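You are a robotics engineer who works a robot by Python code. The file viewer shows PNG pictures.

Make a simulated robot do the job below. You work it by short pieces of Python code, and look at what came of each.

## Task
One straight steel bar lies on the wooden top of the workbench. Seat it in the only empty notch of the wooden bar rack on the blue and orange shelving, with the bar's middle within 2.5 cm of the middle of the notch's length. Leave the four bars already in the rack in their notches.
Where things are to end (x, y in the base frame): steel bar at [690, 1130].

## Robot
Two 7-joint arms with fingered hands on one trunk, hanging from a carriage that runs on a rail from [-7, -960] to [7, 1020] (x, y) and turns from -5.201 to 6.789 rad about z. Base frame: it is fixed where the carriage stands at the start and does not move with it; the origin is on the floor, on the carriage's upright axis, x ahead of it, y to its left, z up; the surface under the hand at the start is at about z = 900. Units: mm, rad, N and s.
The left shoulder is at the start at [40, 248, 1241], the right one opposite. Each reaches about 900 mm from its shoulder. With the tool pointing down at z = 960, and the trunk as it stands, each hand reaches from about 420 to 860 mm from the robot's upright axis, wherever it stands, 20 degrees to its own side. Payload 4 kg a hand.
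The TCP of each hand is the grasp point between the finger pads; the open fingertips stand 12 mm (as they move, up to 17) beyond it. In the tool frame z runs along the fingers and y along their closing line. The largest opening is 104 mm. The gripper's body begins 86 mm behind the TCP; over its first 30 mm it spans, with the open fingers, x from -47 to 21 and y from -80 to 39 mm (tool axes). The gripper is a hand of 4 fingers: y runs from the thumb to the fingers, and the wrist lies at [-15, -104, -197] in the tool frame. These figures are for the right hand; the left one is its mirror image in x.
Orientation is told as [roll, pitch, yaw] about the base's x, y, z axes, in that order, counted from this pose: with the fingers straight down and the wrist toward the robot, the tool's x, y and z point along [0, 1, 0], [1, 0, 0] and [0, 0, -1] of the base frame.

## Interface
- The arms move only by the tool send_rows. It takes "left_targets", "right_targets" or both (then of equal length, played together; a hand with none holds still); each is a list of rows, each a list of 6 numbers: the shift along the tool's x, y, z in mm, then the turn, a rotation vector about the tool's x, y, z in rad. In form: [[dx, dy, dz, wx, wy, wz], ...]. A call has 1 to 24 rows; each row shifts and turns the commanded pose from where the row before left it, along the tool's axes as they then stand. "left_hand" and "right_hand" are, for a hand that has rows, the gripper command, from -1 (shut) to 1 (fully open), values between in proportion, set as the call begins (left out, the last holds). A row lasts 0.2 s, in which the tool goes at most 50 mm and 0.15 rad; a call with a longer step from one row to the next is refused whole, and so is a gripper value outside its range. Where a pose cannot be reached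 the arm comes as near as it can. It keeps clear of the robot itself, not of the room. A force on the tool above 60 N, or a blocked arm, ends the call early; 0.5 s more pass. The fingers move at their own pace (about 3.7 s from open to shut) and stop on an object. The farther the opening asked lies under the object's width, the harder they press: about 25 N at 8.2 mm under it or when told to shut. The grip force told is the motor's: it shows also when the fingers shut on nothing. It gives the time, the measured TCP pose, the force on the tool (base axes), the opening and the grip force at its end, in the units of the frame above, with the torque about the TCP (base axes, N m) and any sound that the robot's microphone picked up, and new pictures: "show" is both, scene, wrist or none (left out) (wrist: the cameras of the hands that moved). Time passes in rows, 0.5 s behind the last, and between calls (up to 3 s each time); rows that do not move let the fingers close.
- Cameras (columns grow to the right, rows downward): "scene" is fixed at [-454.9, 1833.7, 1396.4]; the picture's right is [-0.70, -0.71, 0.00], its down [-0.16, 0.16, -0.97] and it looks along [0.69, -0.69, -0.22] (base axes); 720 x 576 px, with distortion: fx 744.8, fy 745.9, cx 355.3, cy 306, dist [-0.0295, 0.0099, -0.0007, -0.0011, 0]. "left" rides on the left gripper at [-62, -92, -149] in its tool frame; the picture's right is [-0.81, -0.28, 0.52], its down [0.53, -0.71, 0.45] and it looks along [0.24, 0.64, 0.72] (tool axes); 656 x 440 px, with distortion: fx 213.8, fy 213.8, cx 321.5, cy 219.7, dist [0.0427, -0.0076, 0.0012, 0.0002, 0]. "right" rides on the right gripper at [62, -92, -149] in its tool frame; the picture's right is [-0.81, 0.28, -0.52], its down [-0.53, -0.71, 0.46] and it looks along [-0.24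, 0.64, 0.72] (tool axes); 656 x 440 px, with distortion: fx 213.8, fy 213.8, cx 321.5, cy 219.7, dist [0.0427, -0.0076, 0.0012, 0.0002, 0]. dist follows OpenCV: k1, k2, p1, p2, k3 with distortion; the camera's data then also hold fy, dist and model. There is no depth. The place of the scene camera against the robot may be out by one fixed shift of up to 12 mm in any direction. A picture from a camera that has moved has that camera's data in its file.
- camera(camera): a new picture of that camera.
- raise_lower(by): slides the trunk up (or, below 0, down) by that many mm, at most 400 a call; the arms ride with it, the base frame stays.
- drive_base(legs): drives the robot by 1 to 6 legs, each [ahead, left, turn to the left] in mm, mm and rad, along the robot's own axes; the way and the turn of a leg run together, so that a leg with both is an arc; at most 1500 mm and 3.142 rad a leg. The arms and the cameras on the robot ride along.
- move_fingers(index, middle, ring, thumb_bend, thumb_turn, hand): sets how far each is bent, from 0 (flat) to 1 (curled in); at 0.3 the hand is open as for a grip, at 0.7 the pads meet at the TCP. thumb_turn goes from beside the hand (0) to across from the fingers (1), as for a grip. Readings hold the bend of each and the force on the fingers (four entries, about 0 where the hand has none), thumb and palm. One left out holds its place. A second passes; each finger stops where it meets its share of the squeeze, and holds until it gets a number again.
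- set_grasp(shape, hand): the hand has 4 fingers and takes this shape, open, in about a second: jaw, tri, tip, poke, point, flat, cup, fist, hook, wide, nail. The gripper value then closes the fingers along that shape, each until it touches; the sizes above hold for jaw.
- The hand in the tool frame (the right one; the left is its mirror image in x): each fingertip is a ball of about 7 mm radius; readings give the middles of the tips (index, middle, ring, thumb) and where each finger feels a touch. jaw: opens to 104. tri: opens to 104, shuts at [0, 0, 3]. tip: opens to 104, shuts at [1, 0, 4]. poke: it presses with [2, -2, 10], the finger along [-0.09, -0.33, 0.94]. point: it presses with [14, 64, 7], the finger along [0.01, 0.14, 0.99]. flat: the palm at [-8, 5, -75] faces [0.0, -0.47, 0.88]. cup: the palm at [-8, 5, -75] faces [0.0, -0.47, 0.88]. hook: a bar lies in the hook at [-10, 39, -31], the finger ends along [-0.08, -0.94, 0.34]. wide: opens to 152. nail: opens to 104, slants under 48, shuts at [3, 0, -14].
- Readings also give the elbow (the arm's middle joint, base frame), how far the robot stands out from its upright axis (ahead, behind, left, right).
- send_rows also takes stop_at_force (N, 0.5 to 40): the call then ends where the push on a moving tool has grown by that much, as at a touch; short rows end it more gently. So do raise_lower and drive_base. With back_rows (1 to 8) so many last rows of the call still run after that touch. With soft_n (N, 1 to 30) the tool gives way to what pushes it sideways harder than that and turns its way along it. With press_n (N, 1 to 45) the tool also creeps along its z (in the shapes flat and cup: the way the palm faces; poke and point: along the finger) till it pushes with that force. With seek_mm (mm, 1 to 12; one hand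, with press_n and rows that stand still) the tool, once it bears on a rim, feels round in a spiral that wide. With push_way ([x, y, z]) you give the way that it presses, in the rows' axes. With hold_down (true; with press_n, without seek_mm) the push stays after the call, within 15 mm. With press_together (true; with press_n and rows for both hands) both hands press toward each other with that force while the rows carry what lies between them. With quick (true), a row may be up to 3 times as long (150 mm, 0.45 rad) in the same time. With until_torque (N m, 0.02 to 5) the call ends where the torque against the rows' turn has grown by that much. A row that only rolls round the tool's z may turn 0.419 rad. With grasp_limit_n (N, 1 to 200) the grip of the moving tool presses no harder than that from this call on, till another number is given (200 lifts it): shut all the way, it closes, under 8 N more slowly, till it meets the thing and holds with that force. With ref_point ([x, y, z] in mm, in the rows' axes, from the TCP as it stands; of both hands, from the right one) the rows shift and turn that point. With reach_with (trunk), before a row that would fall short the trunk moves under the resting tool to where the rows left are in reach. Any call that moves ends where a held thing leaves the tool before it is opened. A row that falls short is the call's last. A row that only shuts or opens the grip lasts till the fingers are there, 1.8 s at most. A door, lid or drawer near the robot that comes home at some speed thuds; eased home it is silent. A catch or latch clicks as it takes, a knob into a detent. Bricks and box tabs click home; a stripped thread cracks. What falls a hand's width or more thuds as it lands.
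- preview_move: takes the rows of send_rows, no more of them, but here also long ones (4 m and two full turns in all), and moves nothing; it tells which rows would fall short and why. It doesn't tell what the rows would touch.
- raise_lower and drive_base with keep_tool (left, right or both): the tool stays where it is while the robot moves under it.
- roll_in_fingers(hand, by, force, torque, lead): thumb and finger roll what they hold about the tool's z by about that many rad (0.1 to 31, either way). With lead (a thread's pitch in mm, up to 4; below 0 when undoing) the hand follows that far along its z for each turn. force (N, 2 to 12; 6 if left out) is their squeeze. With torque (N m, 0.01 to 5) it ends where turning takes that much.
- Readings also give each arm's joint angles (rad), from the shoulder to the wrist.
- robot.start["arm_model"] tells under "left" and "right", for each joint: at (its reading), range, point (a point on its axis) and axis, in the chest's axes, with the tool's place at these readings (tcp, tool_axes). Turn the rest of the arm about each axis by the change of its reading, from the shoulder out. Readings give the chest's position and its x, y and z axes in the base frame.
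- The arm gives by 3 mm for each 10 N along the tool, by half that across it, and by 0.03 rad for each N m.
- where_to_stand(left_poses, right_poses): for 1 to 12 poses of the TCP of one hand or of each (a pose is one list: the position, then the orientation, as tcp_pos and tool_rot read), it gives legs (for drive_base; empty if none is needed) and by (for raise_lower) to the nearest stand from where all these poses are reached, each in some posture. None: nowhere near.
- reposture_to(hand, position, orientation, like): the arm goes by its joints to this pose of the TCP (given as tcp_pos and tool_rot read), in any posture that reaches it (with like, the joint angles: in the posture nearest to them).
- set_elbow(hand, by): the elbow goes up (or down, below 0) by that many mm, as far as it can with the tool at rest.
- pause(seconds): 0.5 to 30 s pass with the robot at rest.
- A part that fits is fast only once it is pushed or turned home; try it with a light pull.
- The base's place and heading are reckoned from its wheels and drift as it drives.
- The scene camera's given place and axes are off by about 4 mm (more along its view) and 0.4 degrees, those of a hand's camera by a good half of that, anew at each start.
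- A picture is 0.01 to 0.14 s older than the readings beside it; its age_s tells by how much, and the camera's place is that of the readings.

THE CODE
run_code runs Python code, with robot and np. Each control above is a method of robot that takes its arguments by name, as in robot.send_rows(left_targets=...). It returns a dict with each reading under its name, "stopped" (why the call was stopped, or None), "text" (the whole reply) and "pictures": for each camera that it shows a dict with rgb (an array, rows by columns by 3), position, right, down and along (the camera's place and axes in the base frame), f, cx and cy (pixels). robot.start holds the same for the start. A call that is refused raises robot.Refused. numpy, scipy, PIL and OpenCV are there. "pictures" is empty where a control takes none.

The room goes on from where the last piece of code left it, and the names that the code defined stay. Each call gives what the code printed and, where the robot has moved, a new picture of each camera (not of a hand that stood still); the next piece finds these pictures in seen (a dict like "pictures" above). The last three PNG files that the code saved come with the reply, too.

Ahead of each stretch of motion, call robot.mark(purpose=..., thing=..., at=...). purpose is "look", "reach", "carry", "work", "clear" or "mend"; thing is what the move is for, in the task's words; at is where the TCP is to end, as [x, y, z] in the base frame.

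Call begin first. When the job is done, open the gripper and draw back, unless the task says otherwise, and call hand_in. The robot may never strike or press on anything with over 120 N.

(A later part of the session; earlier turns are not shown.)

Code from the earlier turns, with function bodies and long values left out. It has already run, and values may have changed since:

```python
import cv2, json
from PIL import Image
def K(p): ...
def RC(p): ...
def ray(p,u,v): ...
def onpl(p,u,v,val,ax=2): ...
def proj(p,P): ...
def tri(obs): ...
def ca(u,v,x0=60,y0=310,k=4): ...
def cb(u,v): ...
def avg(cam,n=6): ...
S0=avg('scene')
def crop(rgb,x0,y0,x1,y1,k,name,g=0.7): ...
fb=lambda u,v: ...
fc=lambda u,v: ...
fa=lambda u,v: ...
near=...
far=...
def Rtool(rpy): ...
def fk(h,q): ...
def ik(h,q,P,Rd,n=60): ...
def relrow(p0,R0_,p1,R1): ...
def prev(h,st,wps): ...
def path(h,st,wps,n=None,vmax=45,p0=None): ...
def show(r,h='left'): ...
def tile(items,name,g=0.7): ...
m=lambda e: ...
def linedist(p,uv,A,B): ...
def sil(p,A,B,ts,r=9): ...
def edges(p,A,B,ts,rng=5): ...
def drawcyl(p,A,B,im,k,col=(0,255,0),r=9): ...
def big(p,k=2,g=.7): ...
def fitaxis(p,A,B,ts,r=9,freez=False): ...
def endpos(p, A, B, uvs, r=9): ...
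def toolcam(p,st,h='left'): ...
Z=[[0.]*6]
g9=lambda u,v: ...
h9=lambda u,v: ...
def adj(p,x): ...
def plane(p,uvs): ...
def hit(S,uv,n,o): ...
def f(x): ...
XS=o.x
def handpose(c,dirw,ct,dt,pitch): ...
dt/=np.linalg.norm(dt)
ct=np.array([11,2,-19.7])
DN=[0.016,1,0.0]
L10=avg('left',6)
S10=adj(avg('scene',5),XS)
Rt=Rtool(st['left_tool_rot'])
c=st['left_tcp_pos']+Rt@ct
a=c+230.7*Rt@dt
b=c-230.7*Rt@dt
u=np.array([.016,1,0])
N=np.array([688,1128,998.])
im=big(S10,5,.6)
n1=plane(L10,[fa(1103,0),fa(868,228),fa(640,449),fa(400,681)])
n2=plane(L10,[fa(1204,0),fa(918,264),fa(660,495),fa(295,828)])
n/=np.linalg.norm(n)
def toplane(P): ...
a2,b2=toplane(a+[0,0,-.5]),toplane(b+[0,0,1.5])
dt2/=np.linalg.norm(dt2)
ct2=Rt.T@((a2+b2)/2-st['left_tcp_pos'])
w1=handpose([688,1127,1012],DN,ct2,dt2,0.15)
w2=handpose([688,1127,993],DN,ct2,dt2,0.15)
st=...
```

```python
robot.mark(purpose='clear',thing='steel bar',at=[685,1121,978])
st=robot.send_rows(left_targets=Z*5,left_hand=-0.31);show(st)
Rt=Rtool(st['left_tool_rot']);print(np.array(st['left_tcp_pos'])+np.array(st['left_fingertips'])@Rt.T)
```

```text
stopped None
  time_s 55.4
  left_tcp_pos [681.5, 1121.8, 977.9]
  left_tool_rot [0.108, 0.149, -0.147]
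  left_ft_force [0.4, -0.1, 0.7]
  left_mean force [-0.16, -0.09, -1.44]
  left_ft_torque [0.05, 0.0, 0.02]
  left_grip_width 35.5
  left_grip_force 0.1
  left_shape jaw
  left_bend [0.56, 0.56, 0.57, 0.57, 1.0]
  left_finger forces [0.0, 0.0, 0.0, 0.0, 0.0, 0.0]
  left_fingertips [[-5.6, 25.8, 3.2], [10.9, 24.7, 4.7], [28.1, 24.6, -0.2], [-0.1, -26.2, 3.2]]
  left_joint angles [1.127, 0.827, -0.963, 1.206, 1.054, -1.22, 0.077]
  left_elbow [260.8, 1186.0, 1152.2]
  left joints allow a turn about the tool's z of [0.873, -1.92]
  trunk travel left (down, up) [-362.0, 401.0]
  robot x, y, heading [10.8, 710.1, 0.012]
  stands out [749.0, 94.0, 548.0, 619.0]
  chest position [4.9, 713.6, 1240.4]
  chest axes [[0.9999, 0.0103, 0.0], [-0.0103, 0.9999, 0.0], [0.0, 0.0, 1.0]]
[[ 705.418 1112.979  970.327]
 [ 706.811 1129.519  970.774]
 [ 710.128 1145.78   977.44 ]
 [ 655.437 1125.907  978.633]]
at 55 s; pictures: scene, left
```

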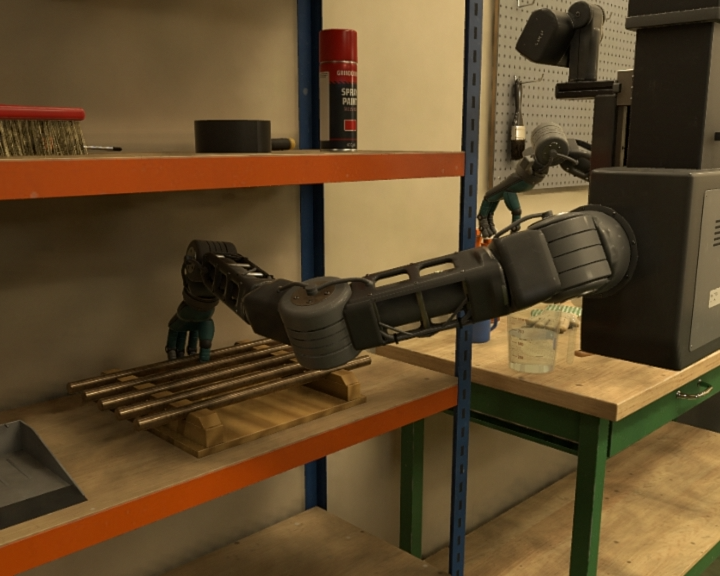

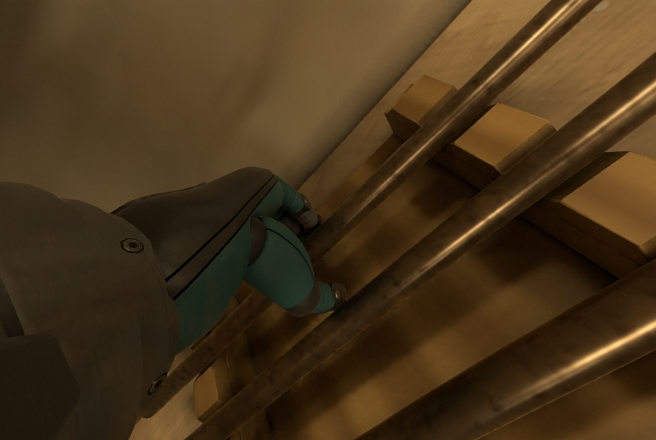

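```python
robot.mark(purpose='clear',thing='steel bar',at=[330,1270,1050])
st=robot.send_rows(left_targets=path('left',st,[(686,1122,990,0.108,0.149,-0.147),(686,1122,1040,0.1,0.14,-0.14)],n=6));print(st['stopped'],st['left_tcp_pos'],st['left_ft_force'],st['left_finger forces'])
if st['stopped'] is None and np.linalg.norm(st['left_ft_force'])<2.5:
    st=robot.send_rows(left_targets=path('left',st,[(520,1180,1046,0.05,0.05,-0.07),(330,1270,1050,0,0,0)],n=11),left_hand=1);show(st)
S11=avg('scene',5);L11=avg('left',3)
crop(S11['rgb'],55,310,395,480,4,'a.png')
d=np.abs(S11['rgb'].astype(int)-S0['rgb']).max(2);Image.fromarray(np.clip(d*5,0,255).astype(np.uint8)).resize((1080,864)).save('b.png')
```

```text
None [689.5, 1120.4, 1038.3] [-0.1, -0.9, 0.5] [0.0, 0.0, 0.0, 0.0, 0.0, 0.0]
stopped None
  time_s 59.6
  left_tcp_pos [328.5, 1271.0, 1050.5]
  left_tool_rot [-0.006, 0.001, 0.003]
  left_ft_force [-0.3, 0.4, 0.3]
  left_ft_torque [-0.01, 0.01, 0.01]
  left_grip_width 103.0
  left_grip_force 0.0
  left_shape jaw
  left_bend [0.31, 0.3, 0.3, 0.33, 0.97]
  left_finger forces [0.0, 0.1, 0.0, 0.1, 0.0, 0.0]
  left_fingertips [[-6.0, 56.3, 2.2], [11.1, 57.8, 4.8], [28.2, 58.5, -0.5], [0.1, -59.7, 2.0]]
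  left_joint angles [1.018, 2.257, -1.26, 2.166, 1.869, -0.632, -0.122]
  left_elbow [-112.0, 1232.6, 1344.0]
  left joints allow a turn about the tool's z of [2.269, -3.316]
  trunk travel left (down, up) [-362.0, 401.0]
  robot x, y, heading [10.8, 710.1, 0.012]
  stands out [558.0, 183.0, 614.0, 619.0]
  chest position [5.0, 713.6, 1240.4]
  chest axes [[0.9999, 0.0103, 0.0001], [-0.0103, 0.9999, 0.0], [-0.0001, 0.0, 1.0]]
at 60 s; pictures: scene, left, a.png, b.png
```

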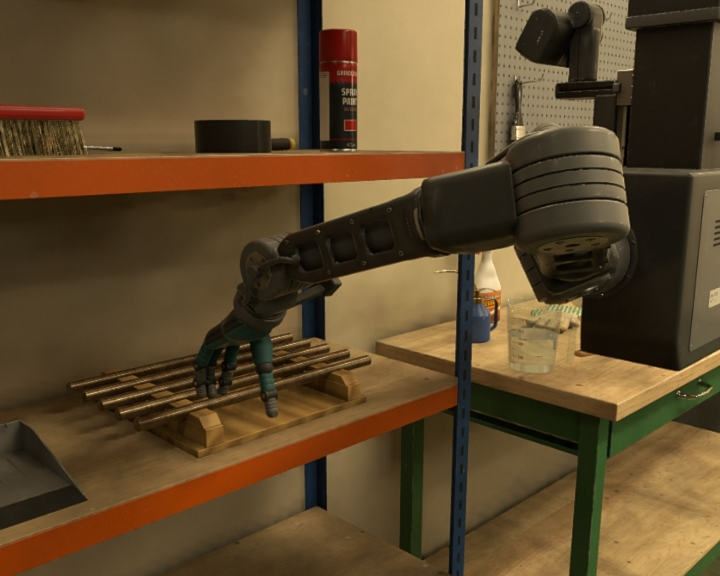

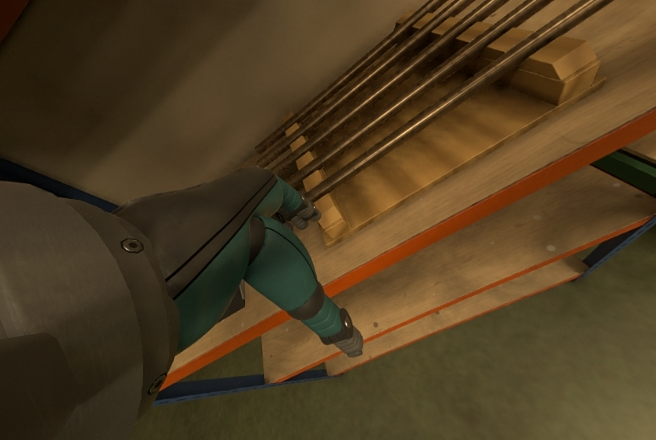

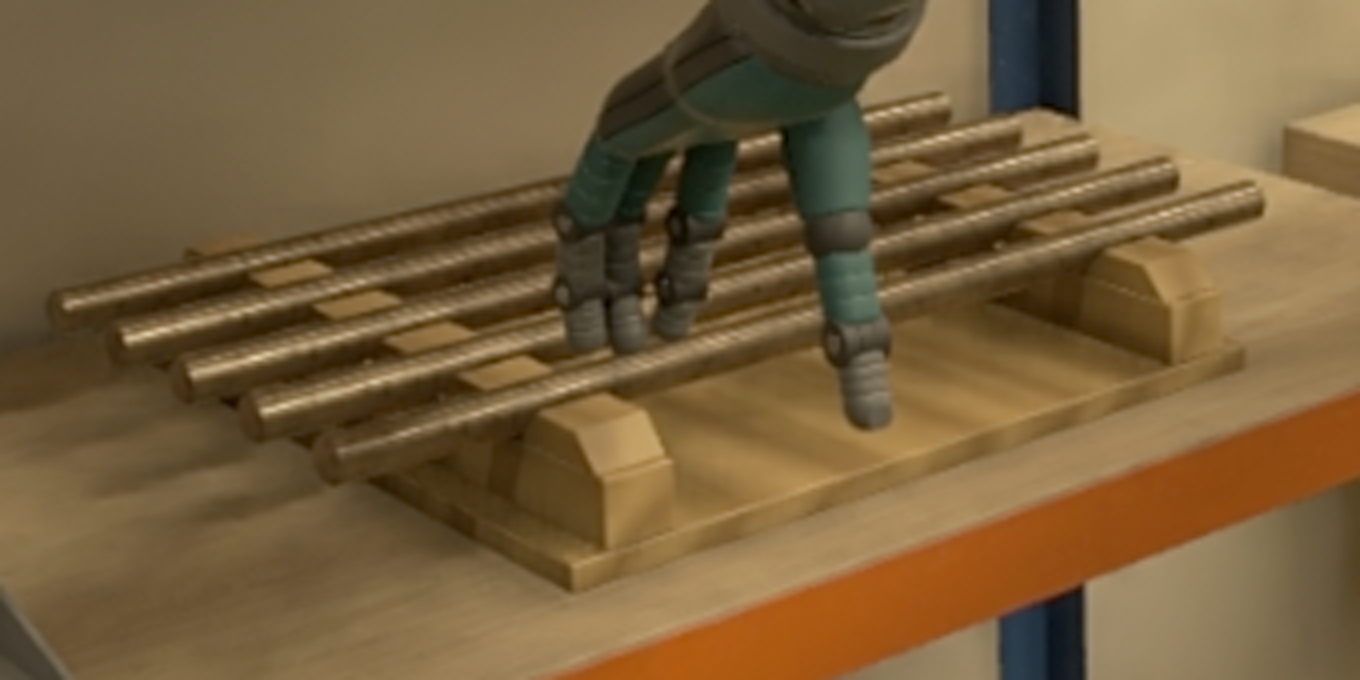

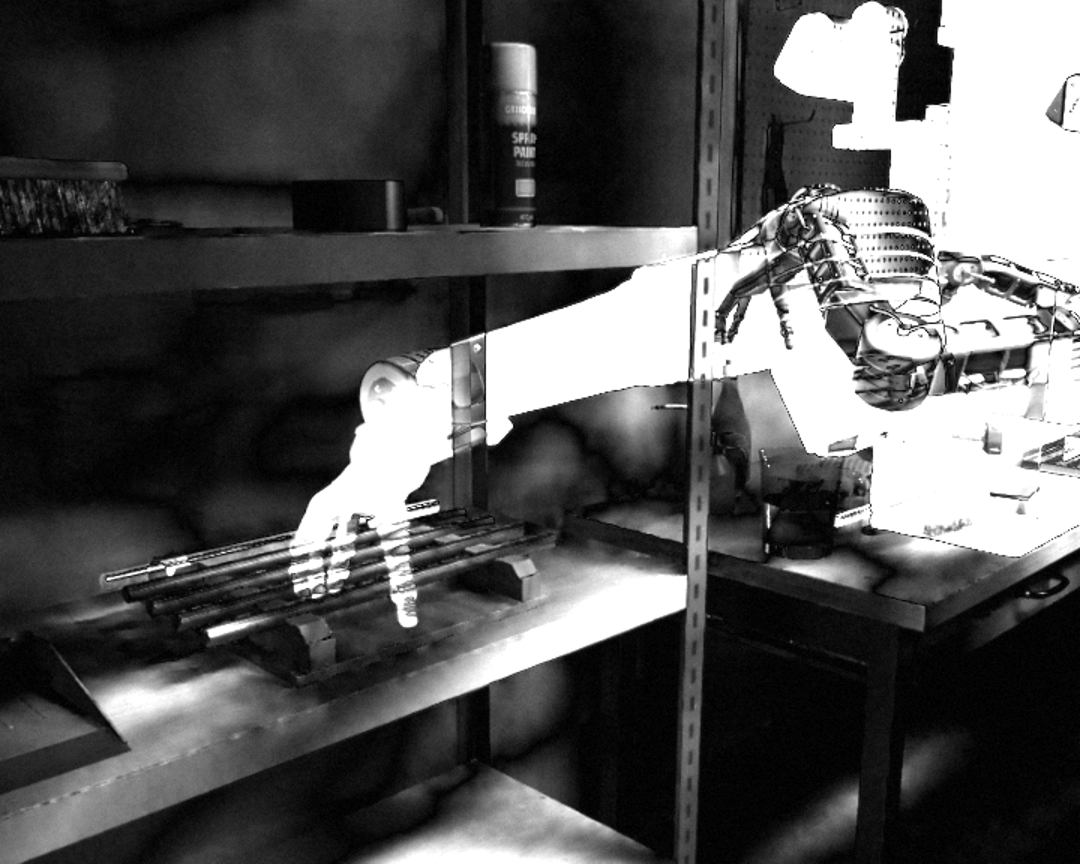

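```python
SA=adj(S11,XS);g=lambda u,v:ca(u,v,55,310,4)
for qa,qb in [((58,308),(941,108)),((118,345),(1012,130)),((184,380),(1088,151)),((252,416),(1168,174)),((329,461),(1254,199))]:
    a=onpl(SA,*g(*qa),998.5);b=onpl(SA,*g(*qb),998.5);print(a.round(1),b.round(1),((a+b)/2).round(1))
print('supports middle',np.mean([onpl(SA,*fb(*q),1000.7) for q in near[3]]+[onpl(SA,*fc(*q),1000.7) for q in far[3]],0))
```

```text
[ 691.8 1355.6  998.5] [684.5 896.4 998.5] [ 688.1 1126.   998.5]
[ 632.8 1357.7  998.5] [628.2 897.5 998.5] [ 630.5 1127.6  998.5]
[ 578.2 1356.9  998.5] [574.5 895.5 998.5] [ 576.3 1126.2  998.5]
[ 525.6 1356.1  998.5] [519.6 894.6 998.5] [ 522.6 1125.4  998.5]
[ 466.4 1357.4  998.5] [463.3 894.1 998.5] [ 464.8 1125.7  998.5]
supports middle [ 605.7   1128.553 1000.7  ]
at 60 s; pictures: none, as the robot has not moved
```

Request:
hand_in()

```text
Handed in.
```

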